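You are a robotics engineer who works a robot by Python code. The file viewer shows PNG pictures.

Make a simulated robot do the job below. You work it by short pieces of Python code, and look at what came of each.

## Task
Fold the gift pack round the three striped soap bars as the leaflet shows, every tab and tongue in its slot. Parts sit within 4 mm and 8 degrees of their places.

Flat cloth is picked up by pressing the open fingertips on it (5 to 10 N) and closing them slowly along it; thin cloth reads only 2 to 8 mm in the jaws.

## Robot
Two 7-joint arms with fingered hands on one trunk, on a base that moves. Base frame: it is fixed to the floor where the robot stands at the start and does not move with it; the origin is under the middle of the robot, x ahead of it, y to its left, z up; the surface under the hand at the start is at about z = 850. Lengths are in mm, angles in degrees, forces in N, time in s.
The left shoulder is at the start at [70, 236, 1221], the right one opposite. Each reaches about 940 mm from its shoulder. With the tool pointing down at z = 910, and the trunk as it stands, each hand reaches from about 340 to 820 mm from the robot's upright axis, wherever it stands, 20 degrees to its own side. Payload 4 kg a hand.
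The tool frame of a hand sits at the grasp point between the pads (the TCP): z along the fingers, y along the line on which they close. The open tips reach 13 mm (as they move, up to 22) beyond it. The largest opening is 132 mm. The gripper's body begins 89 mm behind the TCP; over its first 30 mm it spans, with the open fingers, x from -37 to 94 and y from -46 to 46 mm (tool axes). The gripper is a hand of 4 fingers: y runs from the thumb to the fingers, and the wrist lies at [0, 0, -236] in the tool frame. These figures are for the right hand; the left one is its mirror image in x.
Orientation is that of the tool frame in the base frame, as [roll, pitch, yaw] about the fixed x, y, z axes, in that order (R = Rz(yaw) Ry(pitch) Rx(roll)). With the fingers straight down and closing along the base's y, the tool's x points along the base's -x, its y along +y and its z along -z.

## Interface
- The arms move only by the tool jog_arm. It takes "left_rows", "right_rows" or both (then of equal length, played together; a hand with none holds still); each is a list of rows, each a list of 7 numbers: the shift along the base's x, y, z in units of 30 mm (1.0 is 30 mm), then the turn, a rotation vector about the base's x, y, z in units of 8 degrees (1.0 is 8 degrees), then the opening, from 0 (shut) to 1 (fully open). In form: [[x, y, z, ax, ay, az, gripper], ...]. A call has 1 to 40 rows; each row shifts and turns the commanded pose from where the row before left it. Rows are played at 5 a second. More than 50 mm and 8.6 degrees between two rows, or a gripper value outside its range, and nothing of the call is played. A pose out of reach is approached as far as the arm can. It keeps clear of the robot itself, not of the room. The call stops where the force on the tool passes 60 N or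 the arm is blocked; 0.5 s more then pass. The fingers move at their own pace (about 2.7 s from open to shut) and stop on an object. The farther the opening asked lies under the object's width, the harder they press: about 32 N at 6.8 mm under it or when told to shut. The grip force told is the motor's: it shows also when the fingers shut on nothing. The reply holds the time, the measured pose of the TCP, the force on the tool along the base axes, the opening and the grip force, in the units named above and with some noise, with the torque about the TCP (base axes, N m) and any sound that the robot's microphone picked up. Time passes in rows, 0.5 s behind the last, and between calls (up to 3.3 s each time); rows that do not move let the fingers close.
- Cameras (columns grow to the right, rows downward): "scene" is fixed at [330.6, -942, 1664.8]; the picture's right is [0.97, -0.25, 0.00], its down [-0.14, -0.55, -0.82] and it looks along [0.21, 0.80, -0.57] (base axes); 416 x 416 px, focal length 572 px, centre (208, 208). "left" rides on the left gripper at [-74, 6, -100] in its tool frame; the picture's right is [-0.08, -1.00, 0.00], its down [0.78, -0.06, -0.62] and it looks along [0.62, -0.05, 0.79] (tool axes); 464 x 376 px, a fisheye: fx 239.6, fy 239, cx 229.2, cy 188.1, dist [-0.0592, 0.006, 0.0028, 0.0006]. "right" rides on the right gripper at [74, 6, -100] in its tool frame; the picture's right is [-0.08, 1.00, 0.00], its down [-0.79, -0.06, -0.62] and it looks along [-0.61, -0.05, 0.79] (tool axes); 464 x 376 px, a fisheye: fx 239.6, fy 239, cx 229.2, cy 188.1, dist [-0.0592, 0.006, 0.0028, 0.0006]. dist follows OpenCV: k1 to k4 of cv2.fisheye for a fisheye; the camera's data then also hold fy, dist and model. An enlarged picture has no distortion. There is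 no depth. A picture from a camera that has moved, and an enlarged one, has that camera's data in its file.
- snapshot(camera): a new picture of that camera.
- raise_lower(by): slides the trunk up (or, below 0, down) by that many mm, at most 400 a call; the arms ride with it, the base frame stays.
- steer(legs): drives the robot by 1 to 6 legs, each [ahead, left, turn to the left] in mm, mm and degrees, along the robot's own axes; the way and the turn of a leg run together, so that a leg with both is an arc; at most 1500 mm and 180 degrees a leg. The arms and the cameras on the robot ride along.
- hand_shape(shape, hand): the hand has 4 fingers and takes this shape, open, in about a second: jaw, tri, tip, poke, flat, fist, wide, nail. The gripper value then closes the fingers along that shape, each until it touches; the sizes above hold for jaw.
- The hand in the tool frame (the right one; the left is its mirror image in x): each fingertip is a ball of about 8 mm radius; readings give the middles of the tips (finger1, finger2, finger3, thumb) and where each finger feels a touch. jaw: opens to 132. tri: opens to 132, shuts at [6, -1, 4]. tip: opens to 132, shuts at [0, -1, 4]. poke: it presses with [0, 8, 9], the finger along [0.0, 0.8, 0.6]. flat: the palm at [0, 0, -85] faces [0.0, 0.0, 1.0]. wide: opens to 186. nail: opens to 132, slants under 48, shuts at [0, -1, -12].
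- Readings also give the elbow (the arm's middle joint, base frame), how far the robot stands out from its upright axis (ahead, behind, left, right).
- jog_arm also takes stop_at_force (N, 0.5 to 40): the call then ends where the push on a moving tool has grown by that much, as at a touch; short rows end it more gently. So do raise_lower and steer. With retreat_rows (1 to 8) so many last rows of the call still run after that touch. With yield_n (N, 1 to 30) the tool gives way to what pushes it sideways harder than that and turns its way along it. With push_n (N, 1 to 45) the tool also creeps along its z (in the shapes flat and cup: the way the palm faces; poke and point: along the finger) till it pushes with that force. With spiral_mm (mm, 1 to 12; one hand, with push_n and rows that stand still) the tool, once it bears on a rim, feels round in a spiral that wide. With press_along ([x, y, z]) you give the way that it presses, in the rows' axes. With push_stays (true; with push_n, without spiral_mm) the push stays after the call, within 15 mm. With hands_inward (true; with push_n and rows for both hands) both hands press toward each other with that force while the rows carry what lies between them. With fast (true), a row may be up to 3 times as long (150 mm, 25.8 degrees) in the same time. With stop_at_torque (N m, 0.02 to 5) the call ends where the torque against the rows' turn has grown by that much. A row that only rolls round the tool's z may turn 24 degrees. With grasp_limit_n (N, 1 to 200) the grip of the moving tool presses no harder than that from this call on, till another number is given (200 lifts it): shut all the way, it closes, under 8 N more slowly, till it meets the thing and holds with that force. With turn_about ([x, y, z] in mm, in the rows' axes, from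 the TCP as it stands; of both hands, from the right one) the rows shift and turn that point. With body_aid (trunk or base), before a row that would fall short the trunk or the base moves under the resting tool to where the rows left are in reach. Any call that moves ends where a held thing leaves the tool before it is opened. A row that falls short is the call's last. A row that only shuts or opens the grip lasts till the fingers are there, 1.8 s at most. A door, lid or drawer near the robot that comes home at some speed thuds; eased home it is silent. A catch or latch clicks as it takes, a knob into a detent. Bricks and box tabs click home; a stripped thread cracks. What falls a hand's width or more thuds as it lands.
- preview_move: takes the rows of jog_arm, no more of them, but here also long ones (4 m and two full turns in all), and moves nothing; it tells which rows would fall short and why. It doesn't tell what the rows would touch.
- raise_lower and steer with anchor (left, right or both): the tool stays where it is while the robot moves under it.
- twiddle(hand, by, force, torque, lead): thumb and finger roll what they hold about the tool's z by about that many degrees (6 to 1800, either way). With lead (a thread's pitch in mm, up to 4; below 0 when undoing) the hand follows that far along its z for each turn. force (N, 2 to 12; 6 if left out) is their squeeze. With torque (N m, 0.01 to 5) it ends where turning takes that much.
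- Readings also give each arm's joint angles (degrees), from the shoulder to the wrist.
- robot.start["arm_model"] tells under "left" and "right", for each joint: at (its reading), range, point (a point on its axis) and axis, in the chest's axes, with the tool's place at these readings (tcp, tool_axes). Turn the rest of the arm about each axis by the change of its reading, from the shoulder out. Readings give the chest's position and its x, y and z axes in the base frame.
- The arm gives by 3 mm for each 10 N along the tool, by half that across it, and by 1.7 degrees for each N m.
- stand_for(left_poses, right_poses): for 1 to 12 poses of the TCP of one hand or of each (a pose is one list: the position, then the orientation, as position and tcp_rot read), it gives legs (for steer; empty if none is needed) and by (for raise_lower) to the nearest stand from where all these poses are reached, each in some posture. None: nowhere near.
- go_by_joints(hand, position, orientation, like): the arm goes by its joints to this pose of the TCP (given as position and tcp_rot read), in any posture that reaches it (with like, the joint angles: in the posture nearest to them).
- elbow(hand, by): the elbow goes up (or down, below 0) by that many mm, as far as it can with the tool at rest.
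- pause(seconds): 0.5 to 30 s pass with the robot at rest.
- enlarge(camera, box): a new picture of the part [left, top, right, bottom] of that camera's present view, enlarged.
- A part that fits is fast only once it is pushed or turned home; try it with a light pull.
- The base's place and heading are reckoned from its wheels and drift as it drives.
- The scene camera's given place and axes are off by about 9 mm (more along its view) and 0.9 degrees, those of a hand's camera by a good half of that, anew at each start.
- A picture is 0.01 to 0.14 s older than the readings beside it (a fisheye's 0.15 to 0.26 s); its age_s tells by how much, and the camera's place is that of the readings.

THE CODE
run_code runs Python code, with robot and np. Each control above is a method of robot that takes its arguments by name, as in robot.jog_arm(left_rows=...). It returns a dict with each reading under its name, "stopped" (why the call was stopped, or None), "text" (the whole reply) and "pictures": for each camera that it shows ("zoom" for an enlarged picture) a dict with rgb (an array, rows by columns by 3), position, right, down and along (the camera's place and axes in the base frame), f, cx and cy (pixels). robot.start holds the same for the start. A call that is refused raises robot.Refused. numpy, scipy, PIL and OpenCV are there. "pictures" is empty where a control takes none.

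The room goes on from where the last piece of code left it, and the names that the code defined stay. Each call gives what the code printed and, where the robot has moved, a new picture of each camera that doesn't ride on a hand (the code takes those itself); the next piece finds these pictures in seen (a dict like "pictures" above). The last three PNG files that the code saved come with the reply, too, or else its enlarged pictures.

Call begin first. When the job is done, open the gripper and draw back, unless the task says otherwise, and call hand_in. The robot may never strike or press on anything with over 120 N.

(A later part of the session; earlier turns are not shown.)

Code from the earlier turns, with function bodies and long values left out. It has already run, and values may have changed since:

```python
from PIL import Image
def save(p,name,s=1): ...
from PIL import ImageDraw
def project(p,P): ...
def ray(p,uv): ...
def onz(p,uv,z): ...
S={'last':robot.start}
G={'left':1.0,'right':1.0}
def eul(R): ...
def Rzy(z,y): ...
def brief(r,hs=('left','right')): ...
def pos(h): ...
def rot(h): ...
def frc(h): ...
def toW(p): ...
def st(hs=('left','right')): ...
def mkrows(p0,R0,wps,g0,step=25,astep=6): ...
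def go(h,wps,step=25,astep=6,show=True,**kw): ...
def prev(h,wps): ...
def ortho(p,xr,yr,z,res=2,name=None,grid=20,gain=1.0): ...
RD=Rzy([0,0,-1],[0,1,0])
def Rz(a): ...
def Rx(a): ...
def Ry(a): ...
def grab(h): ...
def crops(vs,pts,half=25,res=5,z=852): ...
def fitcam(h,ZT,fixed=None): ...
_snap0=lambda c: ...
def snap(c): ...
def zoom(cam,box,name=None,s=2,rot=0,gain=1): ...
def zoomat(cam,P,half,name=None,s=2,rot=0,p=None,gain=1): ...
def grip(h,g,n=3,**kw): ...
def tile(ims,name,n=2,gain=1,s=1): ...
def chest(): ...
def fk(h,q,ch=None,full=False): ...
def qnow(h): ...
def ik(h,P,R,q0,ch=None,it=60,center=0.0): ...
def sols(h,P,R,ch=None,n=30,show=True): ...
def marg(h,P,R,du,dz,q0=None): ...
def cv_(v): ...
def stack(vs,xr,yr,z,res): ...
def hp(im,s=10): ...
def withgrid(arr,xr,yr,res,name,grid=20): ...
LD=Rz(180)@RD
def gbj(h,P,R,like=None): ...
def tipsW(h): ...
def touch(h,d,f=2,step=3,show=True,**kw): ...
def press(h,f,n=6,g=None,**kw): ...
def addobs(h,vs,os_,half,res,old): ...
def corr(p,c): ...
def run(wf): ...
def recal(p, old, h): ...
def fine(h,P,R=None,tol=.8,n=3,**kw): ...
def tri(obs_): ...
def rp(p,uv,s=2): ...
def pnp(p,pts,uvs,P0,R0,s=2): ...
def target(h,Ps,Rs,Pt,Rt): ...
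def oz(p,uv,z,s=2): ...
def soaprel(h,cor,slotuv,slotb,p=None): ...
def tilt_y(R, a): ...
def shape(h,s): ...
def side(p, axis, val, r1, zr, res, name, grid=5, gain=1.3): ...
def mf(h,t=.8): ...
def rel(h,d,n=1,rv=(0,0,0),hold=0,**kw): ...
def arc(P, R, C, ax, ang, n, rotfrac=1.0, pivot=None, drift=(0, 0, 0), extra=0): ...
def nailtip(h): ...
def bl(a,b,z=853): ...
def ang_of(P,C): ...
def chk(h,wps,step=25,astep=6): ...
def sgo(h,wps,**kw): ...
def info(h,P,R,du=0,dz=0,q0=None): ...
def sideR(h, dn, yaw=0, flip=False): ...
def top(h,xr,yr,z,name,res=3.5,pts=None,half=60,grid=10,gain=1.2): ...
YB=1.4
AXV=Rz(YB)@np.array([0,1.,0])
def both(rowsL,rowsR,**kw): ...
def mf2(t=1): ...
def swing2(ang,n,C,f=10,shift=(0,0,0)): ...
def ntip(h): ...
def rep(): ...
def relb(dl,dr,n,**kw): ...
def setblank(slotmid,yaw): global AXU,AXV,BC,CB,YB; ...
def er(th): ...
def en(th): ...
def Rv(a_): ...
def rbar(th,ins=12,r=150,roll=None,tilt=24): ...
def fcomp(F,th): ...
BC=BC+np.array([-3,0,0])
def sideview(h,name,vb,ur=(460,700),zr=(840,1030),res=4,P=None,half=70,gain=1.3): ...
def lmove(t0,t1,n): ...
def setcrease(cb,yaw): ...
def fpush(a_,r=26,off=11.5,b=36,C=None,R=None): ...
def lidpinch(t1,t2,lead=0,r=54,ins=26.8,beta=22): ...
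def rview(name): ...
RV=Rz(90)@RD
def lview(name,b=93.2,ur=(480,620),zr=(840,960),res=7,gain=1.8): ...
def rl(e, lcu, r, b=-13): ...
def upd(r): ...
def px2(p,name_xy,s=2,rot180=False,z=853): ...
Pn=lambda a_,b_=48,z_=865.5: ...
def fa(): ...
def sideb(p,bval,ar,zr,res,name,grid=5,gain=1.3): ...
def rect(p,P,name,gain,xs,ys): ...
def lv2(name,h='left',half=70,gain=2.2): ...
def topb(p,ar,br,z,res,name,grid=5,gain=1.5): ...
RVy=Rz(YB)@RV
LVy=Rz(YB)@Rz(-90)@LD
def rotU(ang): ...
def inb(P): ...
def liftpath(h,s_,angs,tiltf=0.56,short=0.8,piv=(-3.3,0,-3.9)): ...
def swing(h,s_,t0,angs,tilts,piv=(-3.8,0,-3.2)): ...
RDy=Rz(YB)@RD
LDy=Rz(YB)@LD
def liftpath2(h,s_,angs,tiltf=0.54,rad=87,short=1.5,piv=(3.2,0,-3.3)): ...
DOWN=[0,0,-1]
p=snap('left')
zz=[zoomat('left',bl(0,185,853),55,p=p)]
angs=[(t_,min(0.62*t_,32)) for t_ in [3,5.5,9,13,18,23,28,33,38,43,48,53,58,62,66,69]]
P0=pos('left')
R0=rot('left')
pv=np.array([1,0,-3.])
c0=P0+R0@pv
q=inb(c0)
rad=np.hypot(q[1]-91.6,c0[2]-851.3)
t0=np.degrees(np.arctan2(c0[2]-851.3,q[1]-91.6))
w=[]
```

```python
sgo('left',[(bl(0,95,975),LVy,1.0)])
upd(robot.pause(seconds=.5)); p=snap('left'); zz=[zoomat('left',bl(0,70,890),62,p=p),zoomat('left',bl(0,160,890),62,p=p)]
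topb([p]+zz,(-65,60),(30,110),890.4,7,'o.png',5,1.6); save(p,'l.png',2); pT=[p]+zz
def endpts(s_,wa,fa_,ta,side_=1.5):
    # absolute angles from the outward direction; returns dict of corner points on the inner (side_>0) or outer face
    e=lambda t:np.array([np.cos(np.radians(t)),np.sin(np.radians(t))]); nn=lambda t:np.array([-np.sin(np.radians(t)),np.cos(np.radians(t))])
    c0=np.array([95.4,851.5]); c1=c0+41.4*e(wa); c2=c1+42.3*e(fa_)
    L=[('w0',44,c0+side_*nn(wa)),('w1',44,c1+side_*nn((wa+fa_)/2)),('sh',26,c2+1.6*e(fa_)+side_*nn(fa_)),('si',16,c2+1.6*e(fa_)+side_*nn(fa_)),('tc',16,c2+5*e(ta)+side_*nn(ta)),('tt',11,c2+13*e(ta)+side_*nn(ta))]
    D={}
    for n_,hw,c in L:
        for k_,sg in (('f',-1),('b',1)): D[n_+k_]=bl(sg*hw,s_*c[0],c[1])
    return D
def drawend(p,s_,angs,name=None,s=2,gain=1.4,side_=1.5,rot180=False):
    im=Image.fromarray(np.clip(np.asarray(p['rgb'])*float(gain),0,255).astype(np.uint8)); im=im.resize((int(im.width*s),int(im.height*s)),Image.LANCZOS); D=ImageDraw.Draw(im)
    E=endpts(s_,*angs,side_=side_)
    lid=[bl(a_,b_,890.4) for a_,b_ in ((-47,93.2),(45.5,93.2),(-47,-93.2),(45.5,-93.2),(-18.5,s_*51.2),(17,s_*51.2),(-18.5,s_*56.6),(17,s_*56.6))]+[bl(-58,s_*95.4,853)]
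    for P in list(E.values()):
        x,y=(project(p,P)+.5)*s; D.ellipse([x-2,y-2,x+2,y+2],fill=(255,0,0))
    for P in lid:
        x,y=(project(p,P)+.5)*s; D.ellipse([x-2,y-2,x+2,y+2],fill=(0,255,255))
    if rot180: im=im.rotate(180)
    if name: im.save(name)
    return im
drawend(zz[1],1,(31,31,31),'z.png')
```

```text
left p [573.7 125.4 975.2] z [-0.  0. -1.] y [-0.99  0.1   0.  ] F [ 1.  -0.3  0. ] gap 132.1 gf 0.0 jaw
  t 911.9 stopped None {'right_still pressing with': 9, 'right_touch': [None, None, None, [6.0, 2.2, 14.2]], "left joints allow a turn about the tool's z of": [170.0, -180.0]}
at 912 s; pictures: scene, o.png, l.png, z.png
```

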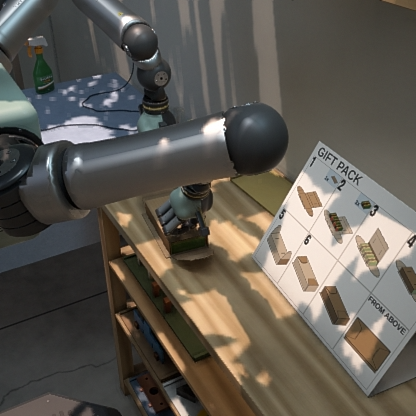

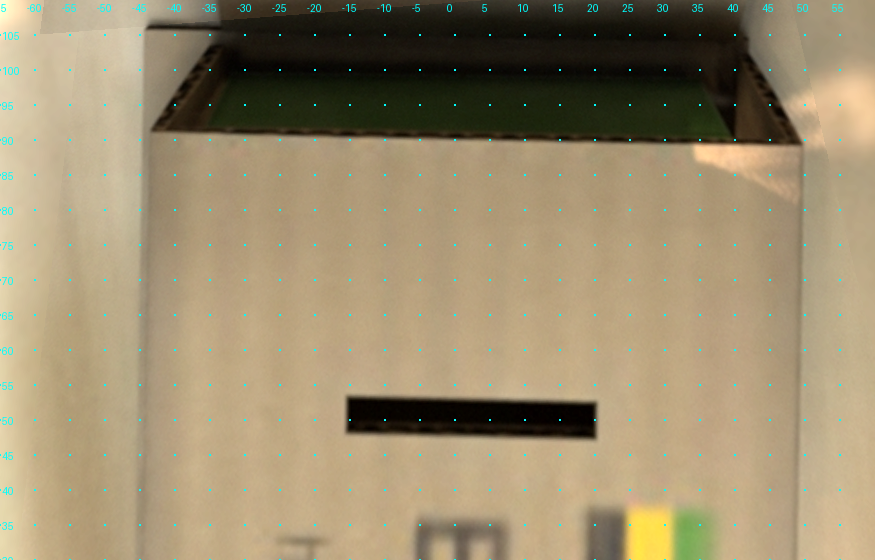

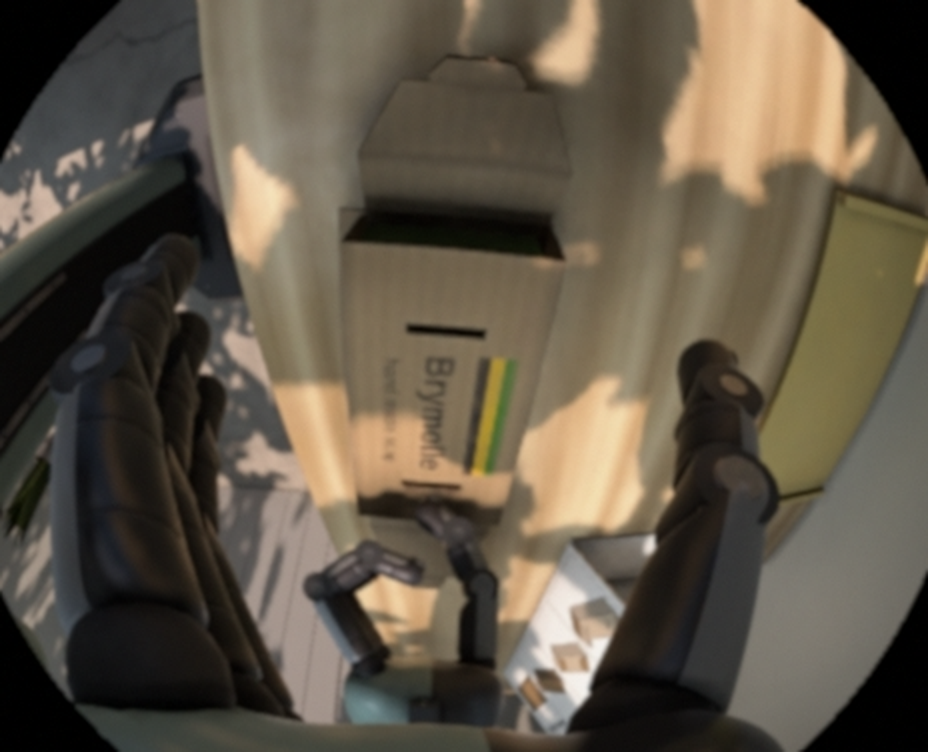

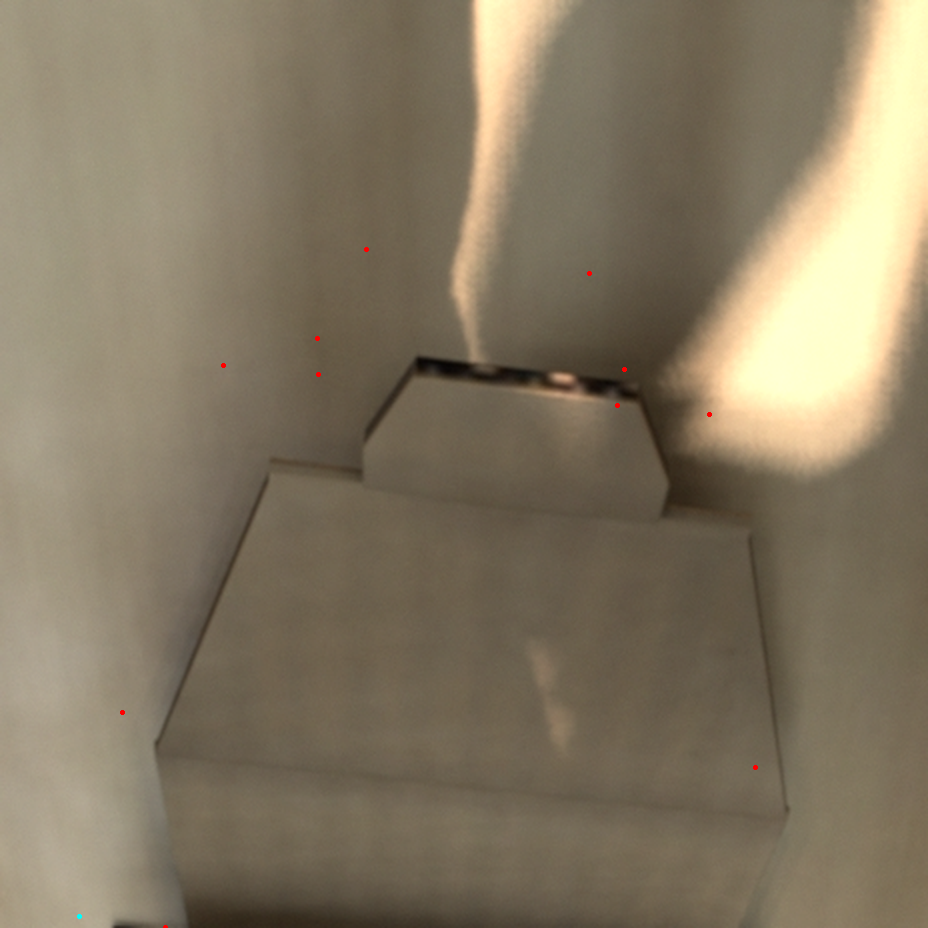

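```python
def shiftblank(da,db,dyaw):
    global RVy,LVy,RDy,LDy
    c=bl(da,db); y=YB+dyaw; setblank((c-Rz(y)@np.array([45.7,0,0]))[:2],y)
    RVy=Rz(YB)@RV; LVy=Rz(YB)@Rz(-90)@LD; RDy=Rz(YB)@RD; LDy=Rz(YB)@LD; print(BC,YB)
shiftblank(2.3,-3.2,-1.2)
from scipy.optimize import least_squares
def fitend(p,s_,pts,x0=(30,30,30),s=2,side_=1.5,free=True):
    def f(x):
        E=endpts(s_,*x[:3],side_=side_); d=AXU*x[3]+AXV*x[4]
        return np.r_[np.concatenate([(project(p,E[k]+d)+.5)*s-np.array(v) for k,v in pts.items()]),x[3]*3,x[4]*(4 if free else 100),(x[2]-x0[2]-x[1]+x0[1])*.15]
    r=least_squares(f,list(x0)+[0,0]); print('angles',r.x[:3].round(1),'da,db',r.x[3:].round(1),'rms',np.sqrt(np.mean(r.fun**2)).round(1)); return r.x
x=fitend(zz[1],1,{'w1f':(157,748),'w1b':(787,812),'shf':(270,473),'shb':(749,528),'ttf':(416,375),'ttb':(640,402),'tcf':(364,443),'tcb':(667,483)})
drawend(zz[1],1,x[:3],'z.png')
```

```text
[564.34  26.69   0.  ] -6.6000000000000005
angles [33.3 40.4 37.1] da,db [-0.3 -0.2] rms 2.5
at 912 s; pictures: z.png
```

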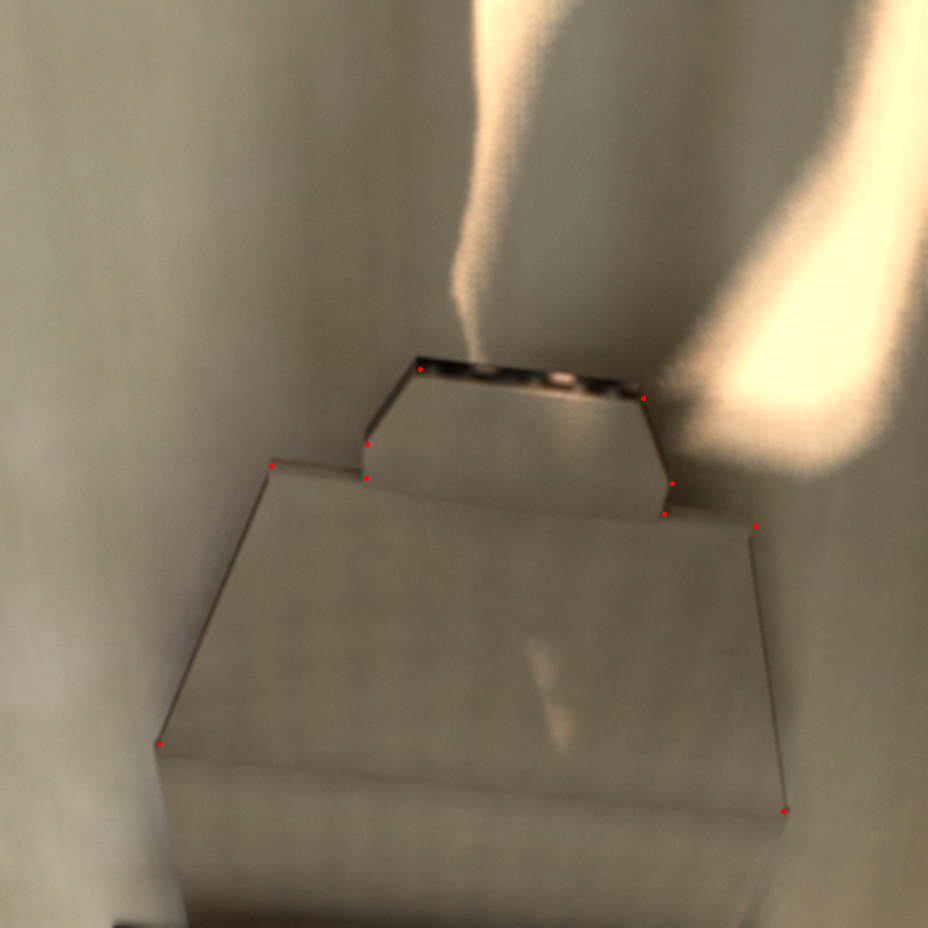

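```python
e2=lambda t:np.array([np.cos(np.radians(t)),np.sin(np.radians(t))]); n2=lambda t:np.array([-np.sin(np.radians(t)),np.cos(np.radians(t))])
HN={1:'left',-1:'right'}
def c1_(wa): return np.array([95.4,851.5])+41.4*e2(wa)
def c2_(wa,fa_): return c1_(wa)+42.3*e2(fa_)
def Rphi(s_,phi): return rotU(s_*(phi-90))@(LDy if s_>0 else RDy)
def pose2(s_,c,phi,ty=0,tz=0,a_=0):
    t=np.array(c,float)-ty*n2(phi)+tz*e2(phi); return bl(a_,s_*t[0],t[1]),Rphi(s_,phi)
def now2(s_):
    h=HN[s_]; q=inb(pos(h)); z=-(Rz(-YB)@rot(h)[:,2]); phi=np.degrees(np.arctan2(z[2],s_*z[1]))
    T=[inb(x) for x in tipsW(h)]
    print(h,'a %.1f beta %.1f z %.1f phi %.1f'%(q[0],s_*q[1],q[2],phi),'finger',np.round([s_*T[1][1],T[1][2]],1),'thumb',np.round([s_*T[3][1],T[3][2]],1),'F(a,out,z)',(Rz(-YB)@frc(h)*[1,s_,1]).round(1))
    return np.array([s_*q[1],q[2]]),phi
def thumb_on_flap(wa,fa_,d=30,gap=0): return c1_(wa)+d*e2(fa_)-(10.7+gap)*n2(fa_)
s_=1
P,R=pose2(1,thumb_on_flap(33,40,d=85,gap=8),45,-26,4); info('left',P,R)
sgo('left',[(bl(0,170,985),LDy,0.25)],astep=8)
sgo('left',[(P,R,0.25),pose2(1,thumb_on_flap(33,40,d=30,gap=6),45,-26,4)+(0.25,)]); now2(1); print(S['last']['left_fingertips'])
upd(robot.pause(seconds=.5)); p=snap('left'); drawend(p,1,(33,40,37),'l.png')
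```

```text
left [586. 217. 936.] m 28 [ 89.  69. -98. 106. -56.  35.  38.] elbow [ 340.  547. 1214.] j5 [ 580.  406. 1173.] wrist [ 606.  383. 1103.]
left p [582.9 194.8 984.1] z [-0.  0. -1.] y [-0.11 -0.99 -0.  ] F [ 0.  -0.2  0.2] gap 33.8 gf 0.0 jaw
  t 915.4 stopped None {'right_still pressing with': 9, 'right_touch': [None, None, None, [6.8, 2.5, 13.8]], "left joints allow a turn about the tool's z of": [240.0, -100.0]}
left p [579.9 174.  902.2] z [-0.09 -0.7  -0.71] y [-0.09 -0.7   0.7 ] F [0.3 0.7 0.3] gap 33.7 gf 0.1 jaw
  t 918.0 stopped None {'right_still pressing with': 9, 'right_touch': [None, None, None, [5.8, 2.6, 14.3]], "left joints allow a turn about the tool's z of": [220.0, -130.0]}
left a -1.5 beta 148.2 z 902.2 phi 45.2 finger [127.7 914.9] thumb [164.8 881. ] F(a,out,z) [0.2 0.8 0.3]
[[-23.2, 25.0, 5.3], [-0.5, 23.5, 5.4], [22.5, 23.5, 5.4], [0.1, -26.7, 3.3]]
at 919 s; pictures: scene, l.png
```

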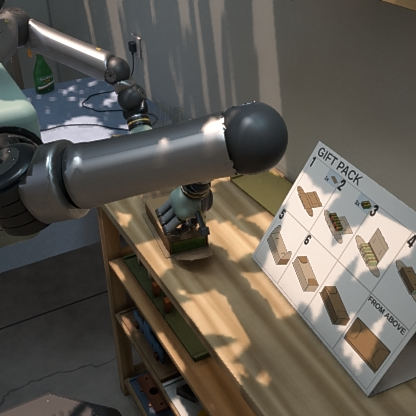

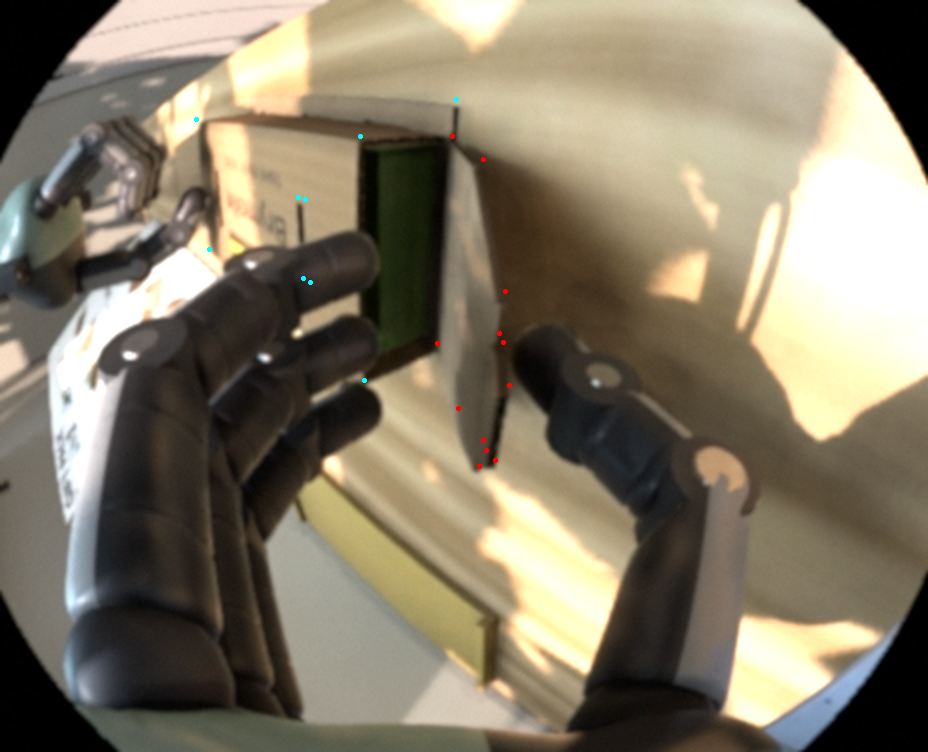

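```python
w=[]
for wa in np.linspace(33,91,13):
    f=(wa-33)/58; fa2=wa+7+11*min((wa-33)/27,1)
    w.append(pose2(1,thumb_on_flap(wa,fa2),45+45*f,-26,4)+(None,1))
sgo('left',w); mf('left',.5); now2(1)
p=snap('left'); drawend(p,1,(91,109,109),'l.png')
zoomat('scene',bl(0,60,890),40,'s.png',gain=1.3)
```

```text
left p [572.3  95.7 927.5] z [ 0.01  0.   -1.  ] y [-0.11 -0.99 -0.  ] F [ 0.6  1.7 -1.1] gap 33.9 gf 0.1 jaw
  t 921.6 stopped None {'left_touch': [None, None, None, [0.5, -19.7, 6.2]], 'right_still pressing with': 9, 'right_touch': [None, None, None, [5.6, 3.1, 14.2]], "left joints allow a turn about the tool's z of": [260.0, -90.0]}
left p [572.4  95.7 927.4] meanF [ 0.09  2.96 -0.74] touch [None, None, None, [0.2, -20.2, 5.9]] gap 33.8
left a 0.1 beta 69.5 z 927.4 phi 90.2 finger [ 46.  921.9] thumb [ 96.4 923.5] F(a,out,z) [ 0.6  2.5 -0.7]
at 922 s; pictures: scene, l.png, s.png
```

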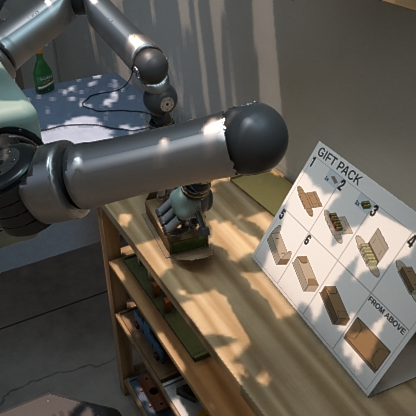

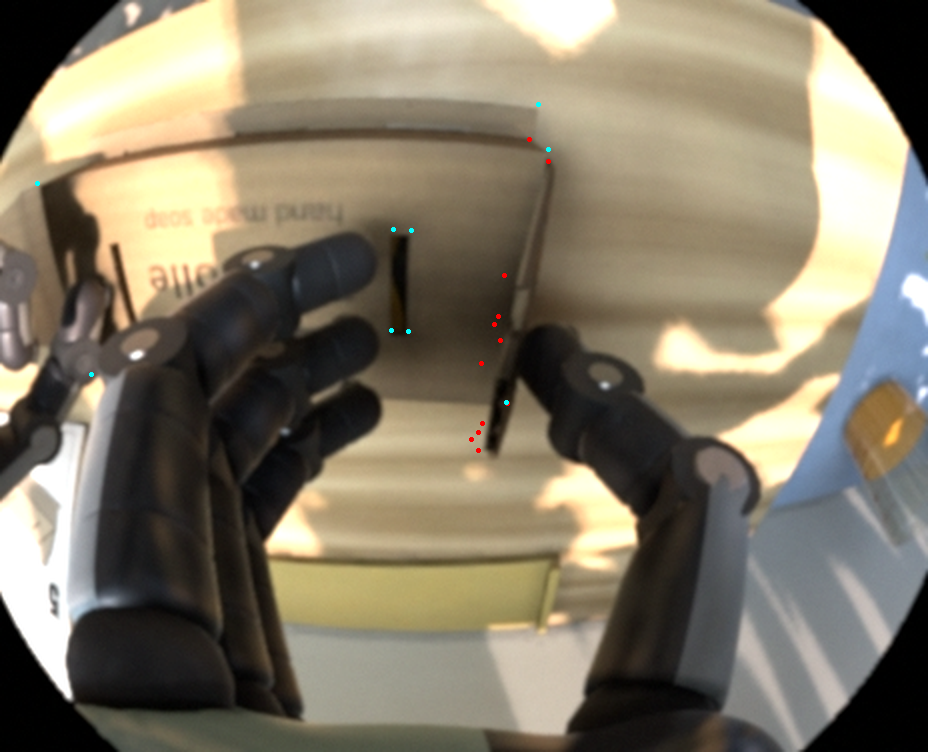

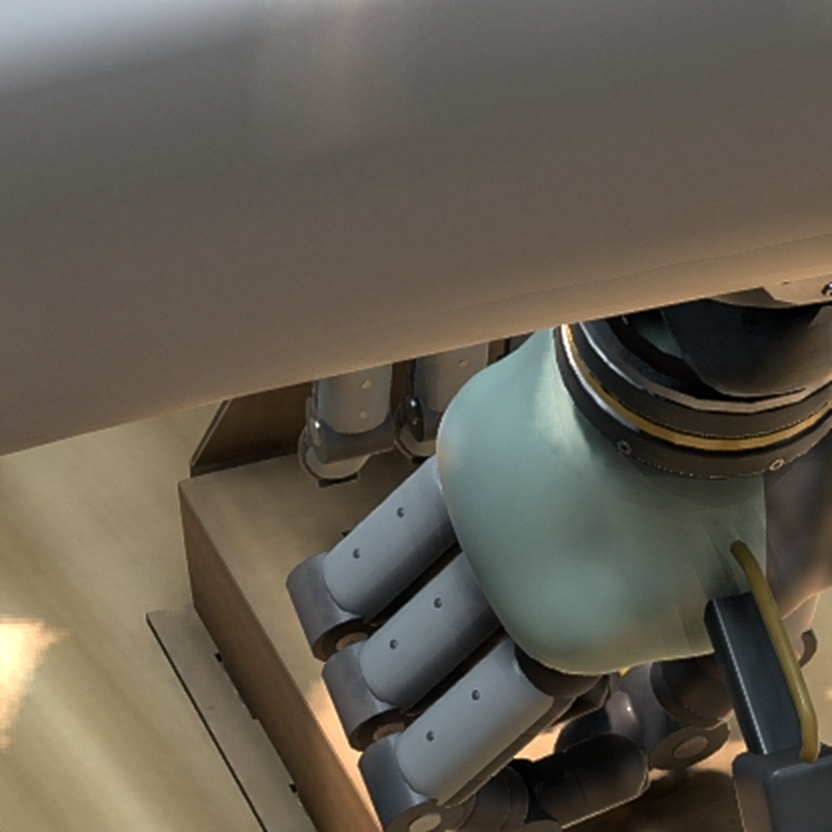

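```python
w=[]
for wa,gp in ((88,1),(82,2),(75,3),(68,4),(62,6)):
    f=(wa-33)/58; fa2=wa+7+11*max((wa-64)/27,0)
    w.append(pose2(1,thumb_on_flap(wa,fa2,gap=gp),45+45*f,-26,4)+(None,1))
sgo('left',w); mf('left',.5); now2(1)
p=snap('left'); drawend(p,1,(64,71,68),'l.png')
rel('left',-rot('left')[:,2]*55,n=4)
sgo('left',[(bl(0,110,1000),Rz(YB)@Rz(-45)@LD,0.25),(bl(0,85,990),rotU(-25)@LVy,0.1)],astep=8)
shape('left','poke'); G['left']=0.0
sgo('left',[(bl(0,68,960),rotU(-25)@LVy,0.0),(bl(0,66,915),rotU(-25)@LVy,0.0)])
r=rel('left',[0,0,-14],n=10,stop_at_force=2); r=press('left',9,n=7,push_stays=True,press_along=DOWN); print(inb(pos('left')))
rel('right',[0,0,30],n=4); sgo('right',[(bl(0,-110,990),rotU(15)@RVy,0.0)])
shape('right','jaw'); G['right']=1.0
sgo('right',[(bl(0,-100,975),RVy,1.0)])
upd(robot.pause(seconds=.5)); p=snap('right'); zz=[zoomat('right',bl(0,-70,890),62,p=p),zoomat('right',bl(0,-155,890),62,p=p)]
topb([p]+zz,(-65,60),(-110,-30),890.4,7,'o.png',5,1.6)
drawend(zz[1],-1,(32,32,32),'z.png')
```

```text
left p [577.7 143.1 923.6] z [-0.05 -0.39 -0.92] y [-0.1  -0.92  0.39] F [0.9 1.1 0.3] gap 33.6 gf 0.1 jaw
  t 924.2 stopped None {'right_still pressing with': 9, 'right_touch': [None, None, None, [6.1, 2.5, 13.9]], "left joints allow a turn about the tool's z of": [240.0, -110.0]}
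left p [577.9 142.8 923.3] meanF [0.29 0.44 0.08] touch None gap 33.6
left a 0.1 beta 116.9 z 923.3 phi 67.2 finger [ 93.1 927.4] thumb [140.5 910.6] F(a,out,z) [ 0.5  0.2 -1. ]
left p [573.1 108.1 991.8] z [-0.05 -0.42 -0.91] y [-0.99  0.12 -0.01] F [0.4 0.6 0.2] gap 12.8 gf 0.1 jaw
  t 929.2 stopped None {'right_still pressing with': 9, 'right_touch': [None, None, None, [5.5, 2.2, 14.2]], "left joints allow a turn about the tool's z of": [160.0, -190.0]}
left p [571.8  93.2 913.2] z [-0.05 -0.43 -0.9 ] y [-0.99  0.11  0.  ] F [0.  0.4 0. ] gap 0.1 gf 0.2 poke
  t 932.0 stopped None {'right_still pressing with': 9, 'right_touch': [None, None, None, [6.5, 2.2, 13.7]], "left joints allow a turn about the tool's z of": [160.0, -200.0]}
left p [575.4  93.7 906.1] z [-0.05 -0.42 -0.9 ] y [-0.99  0.12 -0.  ] F [ 2.8  0.5 10.5] gap 0.1 gf 0.1 poke
  t 935.9 stopped None {'left_mean force': [1.21, 1.21, 7.93], 'left_still pressing with': 9, 'left_touch': [None, None, None, [-5.9, 3.7, 13.7]], 'right_mean force': [0.4, -0.45, 8.81], 'right_still pressing with': 9, 'right_touch': [None, None, None, [5.8, 2.8, 14.2]], "left joints allow a turn about the tool's z of": [150.0, -200.0]}
[  3.24  67.81 906.1 ]
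right p [550.7 -82.3 988.1] z [ 0.03  0.26 -0.97] y [-0.99  0.12  0.  ] F [-0.3  0.3 -0.5] gap 0.0 gf 0.1 poke
  t 939.1 stopped None {'left_still pressing with': 9, 'left_touch': [None, None, None, [-5.9, 2.8, 14.9]], "right joints allow a turn about the tool's z of": [160.0, -180.0]}
right p [553.6 -71.5 976.8] z [ 0. -0. -1.] y [-0.99  0.11 -0.  ] F [-0.6 -0.4  0.1] gap 131.4 gf 0.0 jaw
  t 941.8 stopped None {'left_still pressing with': 9, 'left_touch': [None, None, None, [-5.9, 2.8, 14.9]], "right joints allow a turn about the tool's z of": [160.0, -190.0]}
at 942 s; pictures: scene, l.png, o.png, z.png
```

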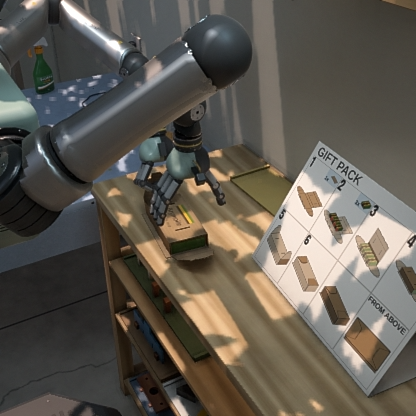

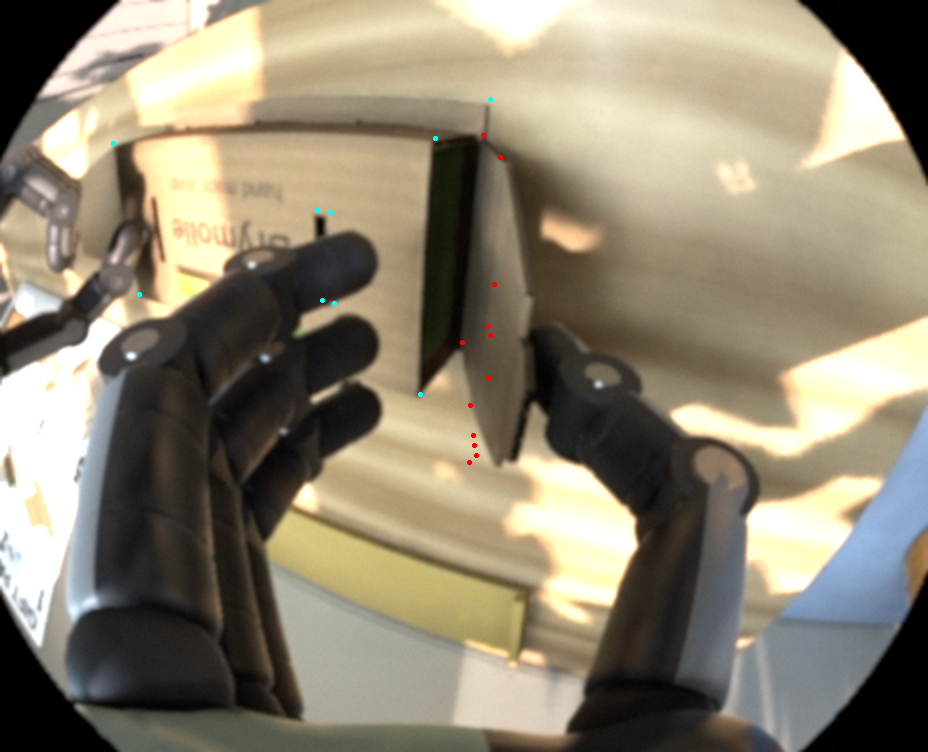

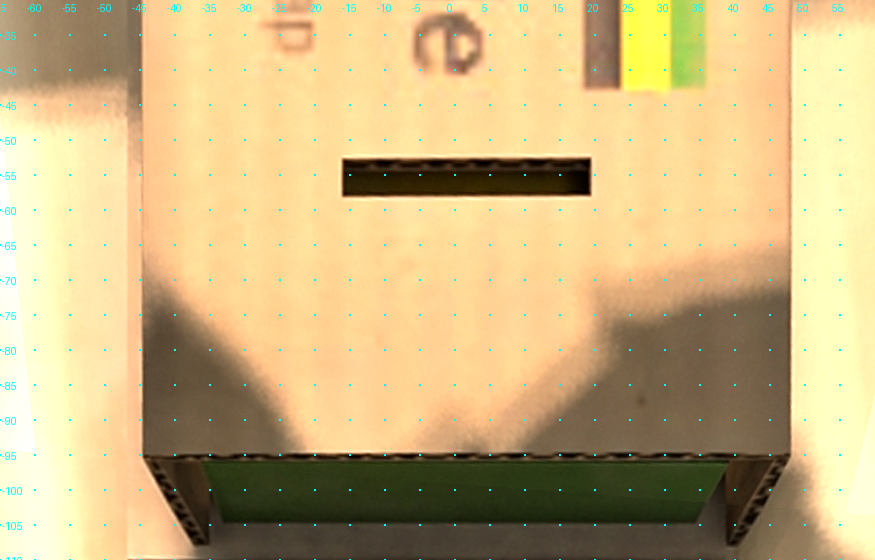

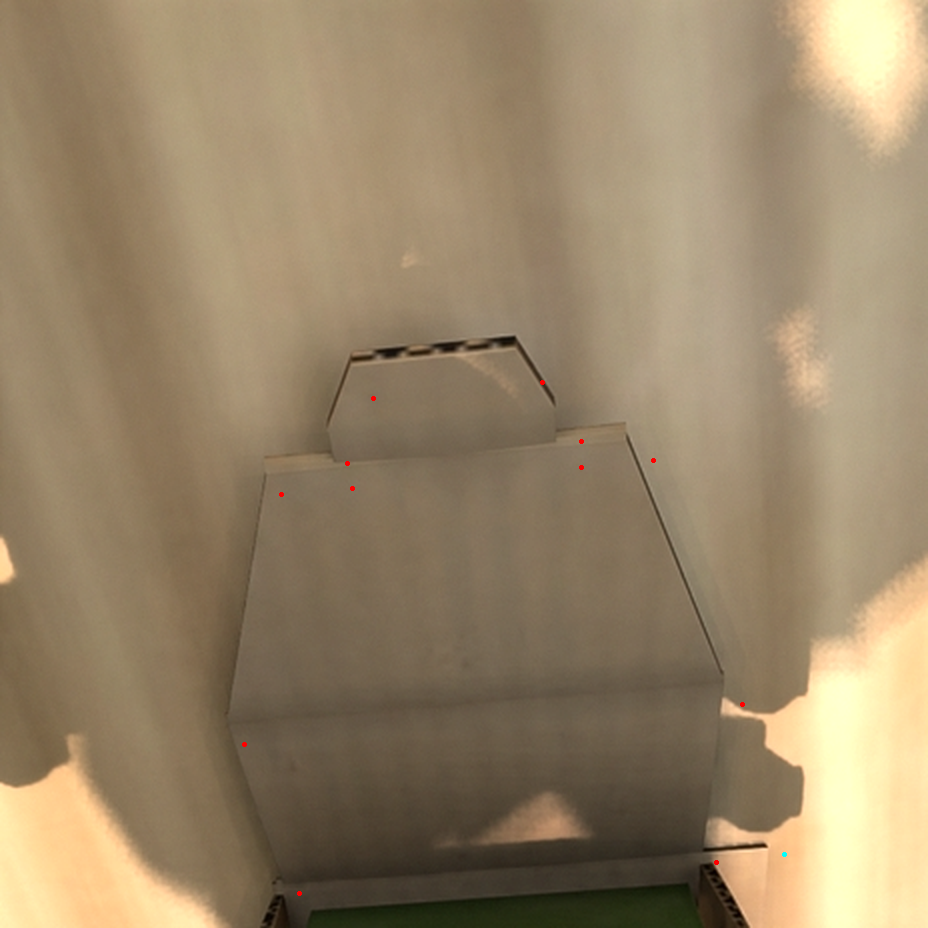

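```python
shiftblank(2.5,-1.5,0)
x=fitend(zz[1],-1,{'w1f':(722,673),'w1b':(230,717),'shf':(626,436),'shb':(265,472),'ttf':(517,348),'ttb':(351,364),'tcf':(554,407),'tcb':(328,428),'w0f':(706,851)})
wa0,fa0=x[0],x[1]
P,R=pose2(-1,thumb_on_flap(wa0,fa0,d=85,gap=8),42,-26,4); info('right',P,R)
sgo('right',[(bl(0,-170,985),RDy,0.25)],astep=8)
sgo('right',[(P,R,0.25),pose2(-1,thumb_on_flap(wa0,fa0,d=30,gap=5),42,-26,4)+(0.25,)]); now2(-1)
upd(robot.pause(seconds=.5)); p=snap('right'); drawend(p,-1,x[:3],'r.png')
zoomat('scene',bl(0,-120,890),60,'s.png',gain=1.3)
```

```text
[566.65  24.91   0.  ] -6.6000000000000005
angles [24.2 34.3 25.3] da,db [0.4 0.1] rms 2.8
right [ 544. -173.  923.] m 19 [ 67.  78. -79. 125. -44.  19.  55.] elbow [ 285. -571. 1183.] j5 [ 498. -390. 1142.] wrist [ 524. -348. 1081.]
right p [ 546.7 -146.   984.1] z [ 0.  0. -1.] y [0.12 0.99 0.  ] F [0.7 0.  0.2] gap 34.3 gf 0.0 jaw
  t 945.2 stopped None {'left_still pressing with': 9, 'left_touch': [None, None, None, [-5.9, 3.5, 14.1]], "right joints allow a turn about the tool's z of": [70.0, -270.0]}
right p [ 548.7 -129.1  893.9] z [ 0.08  0.74 -0.67] y [0.08 0.66 0.74] F [ 0.  -1.  -0.2] gap 33.9 gf 0.2 jaw
  t 948.0 stopped None {'left_still pressing with': 9, 'left_touch': [None, None, None, [-5.2, 3.1, 15.4]], "right joints allow a turn about the tool's z of": [110.0, -230.0]}
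right a -0.1 beta 155.1 z 893.9 phi 41.8 finger [134.6 909.6] thumb [170.4 872.9] F(a,out,z) [ 0.2  1.  -0.2]
at 949 s; pictures: scene, r.png, s.png
```

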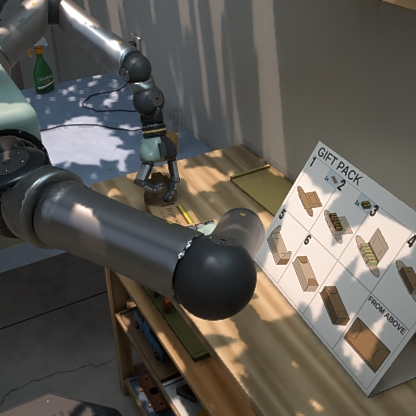

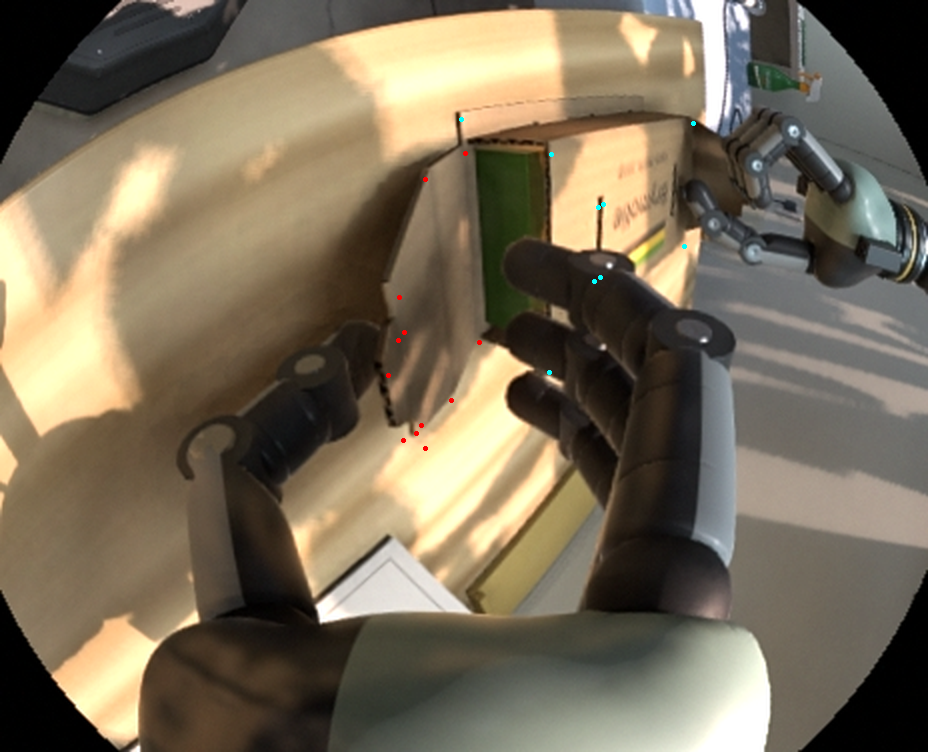

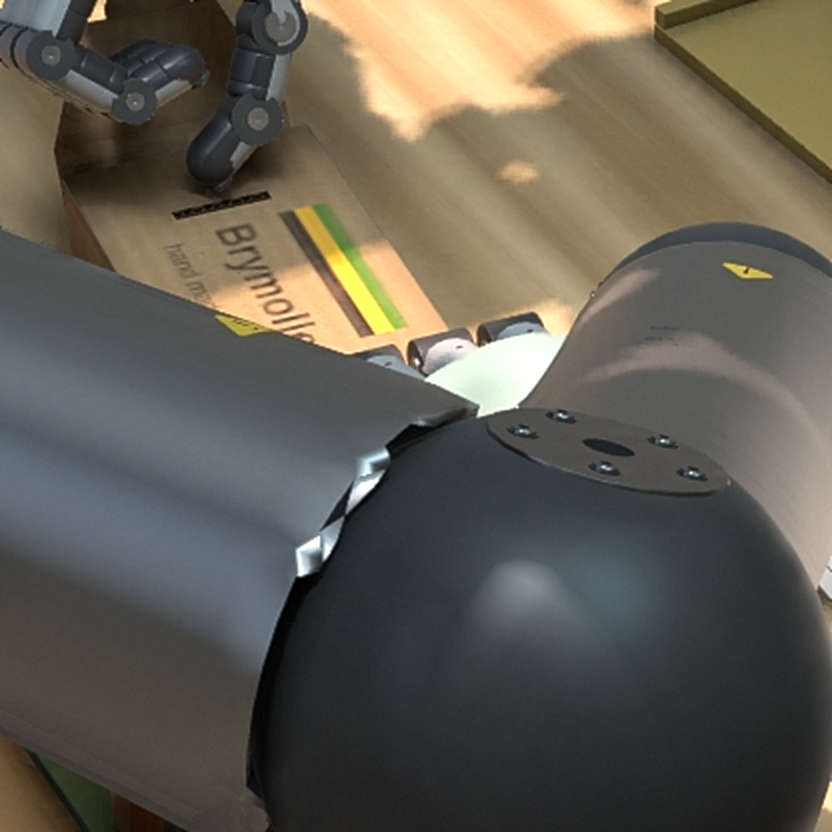

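```python
def wp(wa,gp=0,top=11):
    f=(wa-24)/67; fa2=wa+5+top*min((wa-24)/30,1)
    return pose2(-1,thumb_on_flap(wa,fa2,gap=gp),42+48*f,-26,4)+(None,1)
sgo('right',[wp(x_) for x_ in np.linspace(24,72,11)]); mf('right',.6); now2(-1)
sgo('right',[wp(x_) for x_ in np.linspace(72,91,5)[1:]]); mf('right',.6); now2(-1)
p=snap('right'); drawend(p,-1,(91,103,103),'r.png')
w=[]
for wa,gp in ((87,1),(80,2),(72,3),(64,4),(56,6),(52,8)):
    fa2=wa+3+11*max((wa-60)/30,0)
    w.append(pose2(-1,thumb_on_flap(wa,fa2,gap=gp),42+48*(wa-24)/67,-26,4)+(None,1))
sgo('right',w); mf('right',.5); now2(-1)
p=snap('right'); z=zoomat('right',bl(-15,-122,905),85,p=p); drawend(z,-1,(58,62,58),'z.png')
```

```text
right p [554.9 -68.9 933.2] z [ 0.04  0.23 -0.97] y [0.11 0.96 0.23] F [ 0.5 -1.6 -0.3] gap 33.1 gf 0.1 jaw
  t 951.2 stopped None {'left_still pressing with': 9, 'left_touch': [None, None, None, [-6.0, 3.2, 14.1]], 'right_touch': [None, None, None, [0.4, -16.9, 3.6]], "right joints allow a turn about the tool's z of": [80.0, -270.0]}
right p [554.6 -68.6 933.3] meanF [-0.16 -1.24 -0.58] touch [None, None, None, [0.1, -16.7, 4.0]] gap 33.1
right a -1.2 beta 94.3 z 933.3 phi 76.3 finger [ 68.4 934.7] thumb [118.8 924.6] F(a,out,z) [ 0.6  1.2 -0.5]
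right p [559.6 -44.  927.8] z [-0. -0. -1.] y [ 0.12  0.99 -0.  ] F [ 0.7 -2.7  0.9] gap 34.1 gf 0.1 jaw
  t 953.0 stopped None {'left_still pressing with': 9, 'left_touch': [None, None, None, [-6.5, 4.1, 13.5]], 'right_touch': [None, None, None, [0.1, -18.8, 5.4]], "right joints allow a turn about the tool's z of": [70.0, -290.0]}
right p [559.4 -44.1 927.6] meanF [ 0.43 -2.75  0.25] touch [None, None, None, [-0.1, -18.7, 6.1]] gap 33.4
right a 0.7 beta 69.4 z 927.6 phi 90.1 finger [ 44.  922.8] thumb [ 96.7 923.3] F(a,out,z) [1.3 3.1 1.1]
right p [ 551.8 -107.6  915.4] z [ 0.06  0.47 -0.88] y [0.1  0.88 0.47] F [-0.4 -0.7 -0.7] gap 32.8 gf 0.2 jaw
  t 955.4 stopped None {'left_still pressing with': 9, 'left_touch': [None, None, None, [-5.4, 3.1, 14.9]], "right joints allow a turn about the tool's z of": [90.0, -250.0]}
right p [ 551.6 -107.8  915.7] meanF [ 0.02  0.4  -0.34] touch None gap 33.1
right a 0.3 beta 133.6 z 915.7 phi 62.1 finger [108.9 923.3] thumb [154.7 899.7] F(a,out,z) [-0.2 -0.3  0.7]
at 956 s; pictures: scene, r.png, z.png
```

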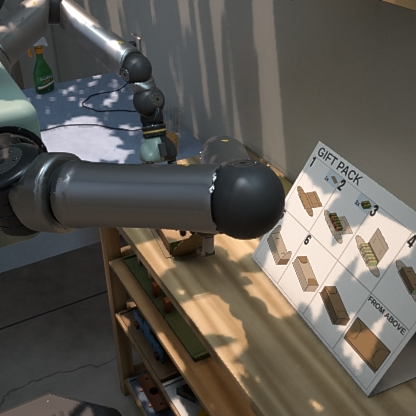

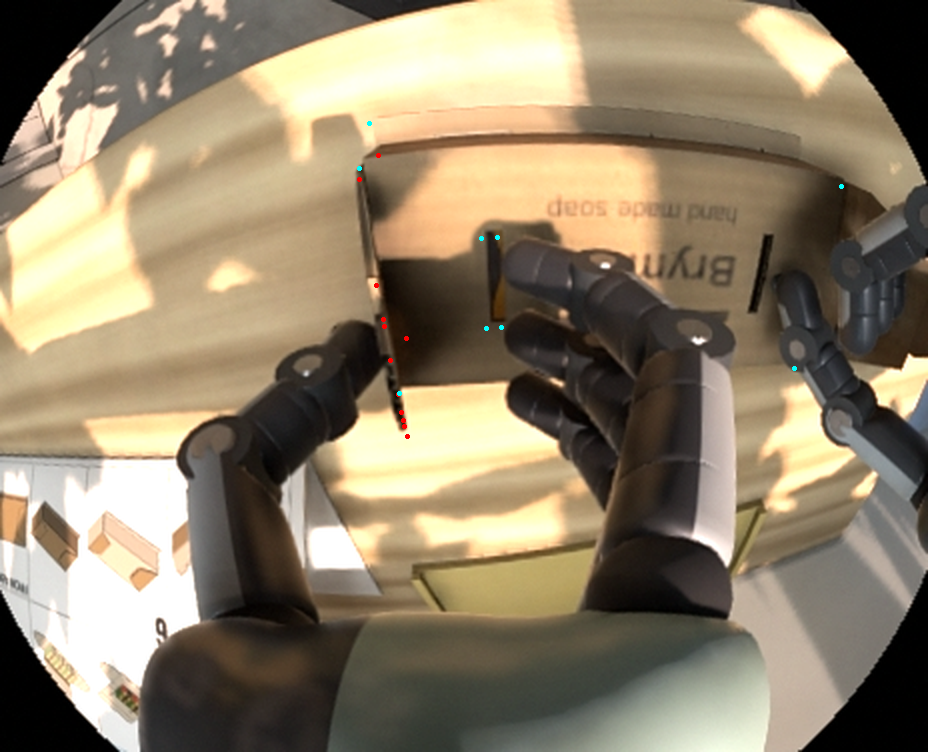

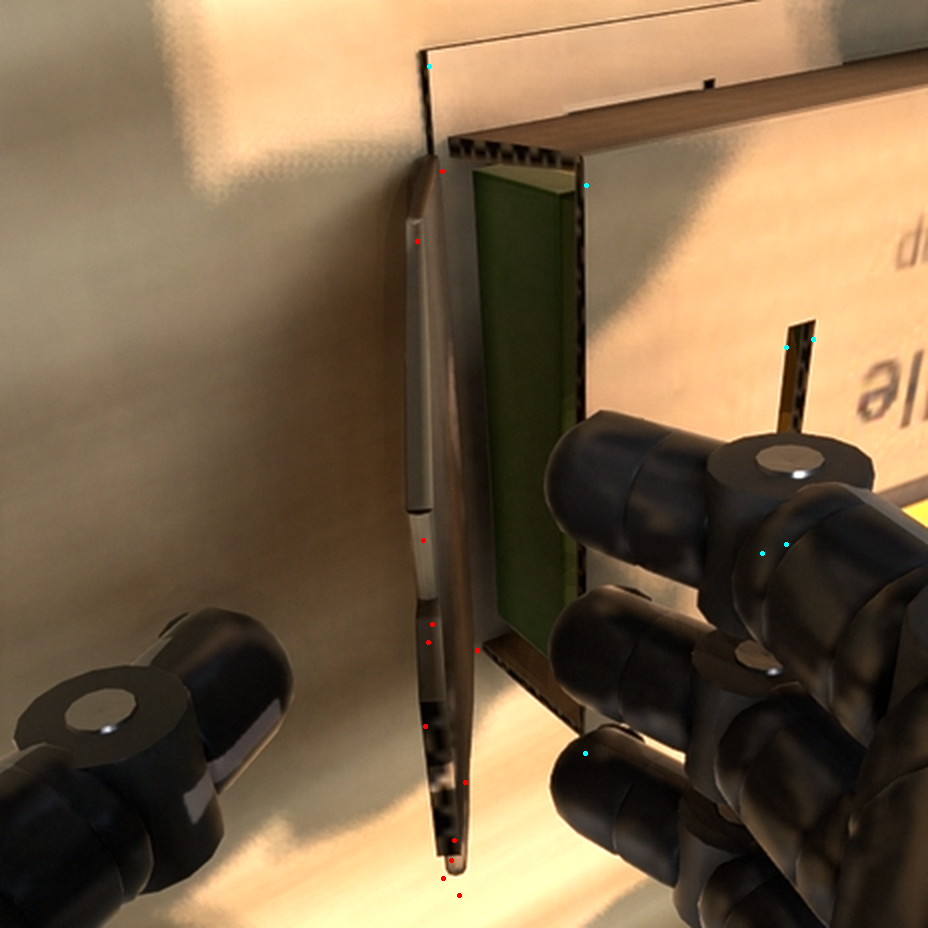

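```python
shiftblank(-2.2,0,0)
x=fitend(z,-1,{'w1f':(414,221),'shf':(419,511),'ttf':(432,702),'ttb':(448,855),'w0f':(436,157),'sif':(428,600)},x0=(58,62,62),side_=0)
wa0,fa0,ta0=x[:3]; dB=-x[4]
c2=c2_(wa0,fa0)+[dB,0]; pin=c2+10.5*e2(ta0); print(c2,pin)
P,R=pose2(-1,pin,ta0,-1,4.5,a_=x[3])
sgo('right',[(P,R,0.12)]); fine('right',P,R,tol=.7); now2(-1)
upd(robot.pause(seconds=.5)); p=snap('right'); z=zoomat('right',pos('right'),60,p=p); drawend(z,-1,x[:3],'z.png',side_=0); print(S['last']['right_fingertips'])
```

```text
[564.46  25.16   0.  ] -6.6000000000000005
angles [58.7 62.1 62.5] da,db [-0.5  0.8] rms 2.4
[135.88 924.25] [140.73 933.56]
right p [ 547.9 -114.6  936.3] z [ 0.06  0.46 -0.89] y [0.1  0.88 0.46] F [0.2 0.1 0.1] gap 20.7 gf 5.1 jaw
  t 956.6 stopped None {'left_still pressing with': 9, 'left_touch': [None, None, None, [-6.5, 2.8, 14.2]], "right joints allow a turn about the tool's z of": [90.0, -260.0]}
right p [ 547.6 -115.4  938.5] z [ 0.06  0.46 -0.89] y [0.1  0.88 0.46] F [ 0.2  0.7 -0.7] gap 16.1 gf 0.1 jaw
  t 957.8 stopped None {'left_still pressing with': 9, 'left_touch': [None, None, None, [-5.5, 3.0, 15.4]], "right joints allow a turn about the tool's z of": [90.0, -250.0]}
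right a -0.6 beta 141.5 z 938.5 phi 62.6 finger [124.9 940.8] thumb [155.6 926.5] F(a,out,z) [ 0.1 -0.7 -0.7]
[[22.7, 15.9, 4.7], [0.2, 15.8, 5.6], [-23.3, 15.1, 6.8], [0.1, -18.0, 4.2]]
at 958 s; pictures: scene, z.png
```

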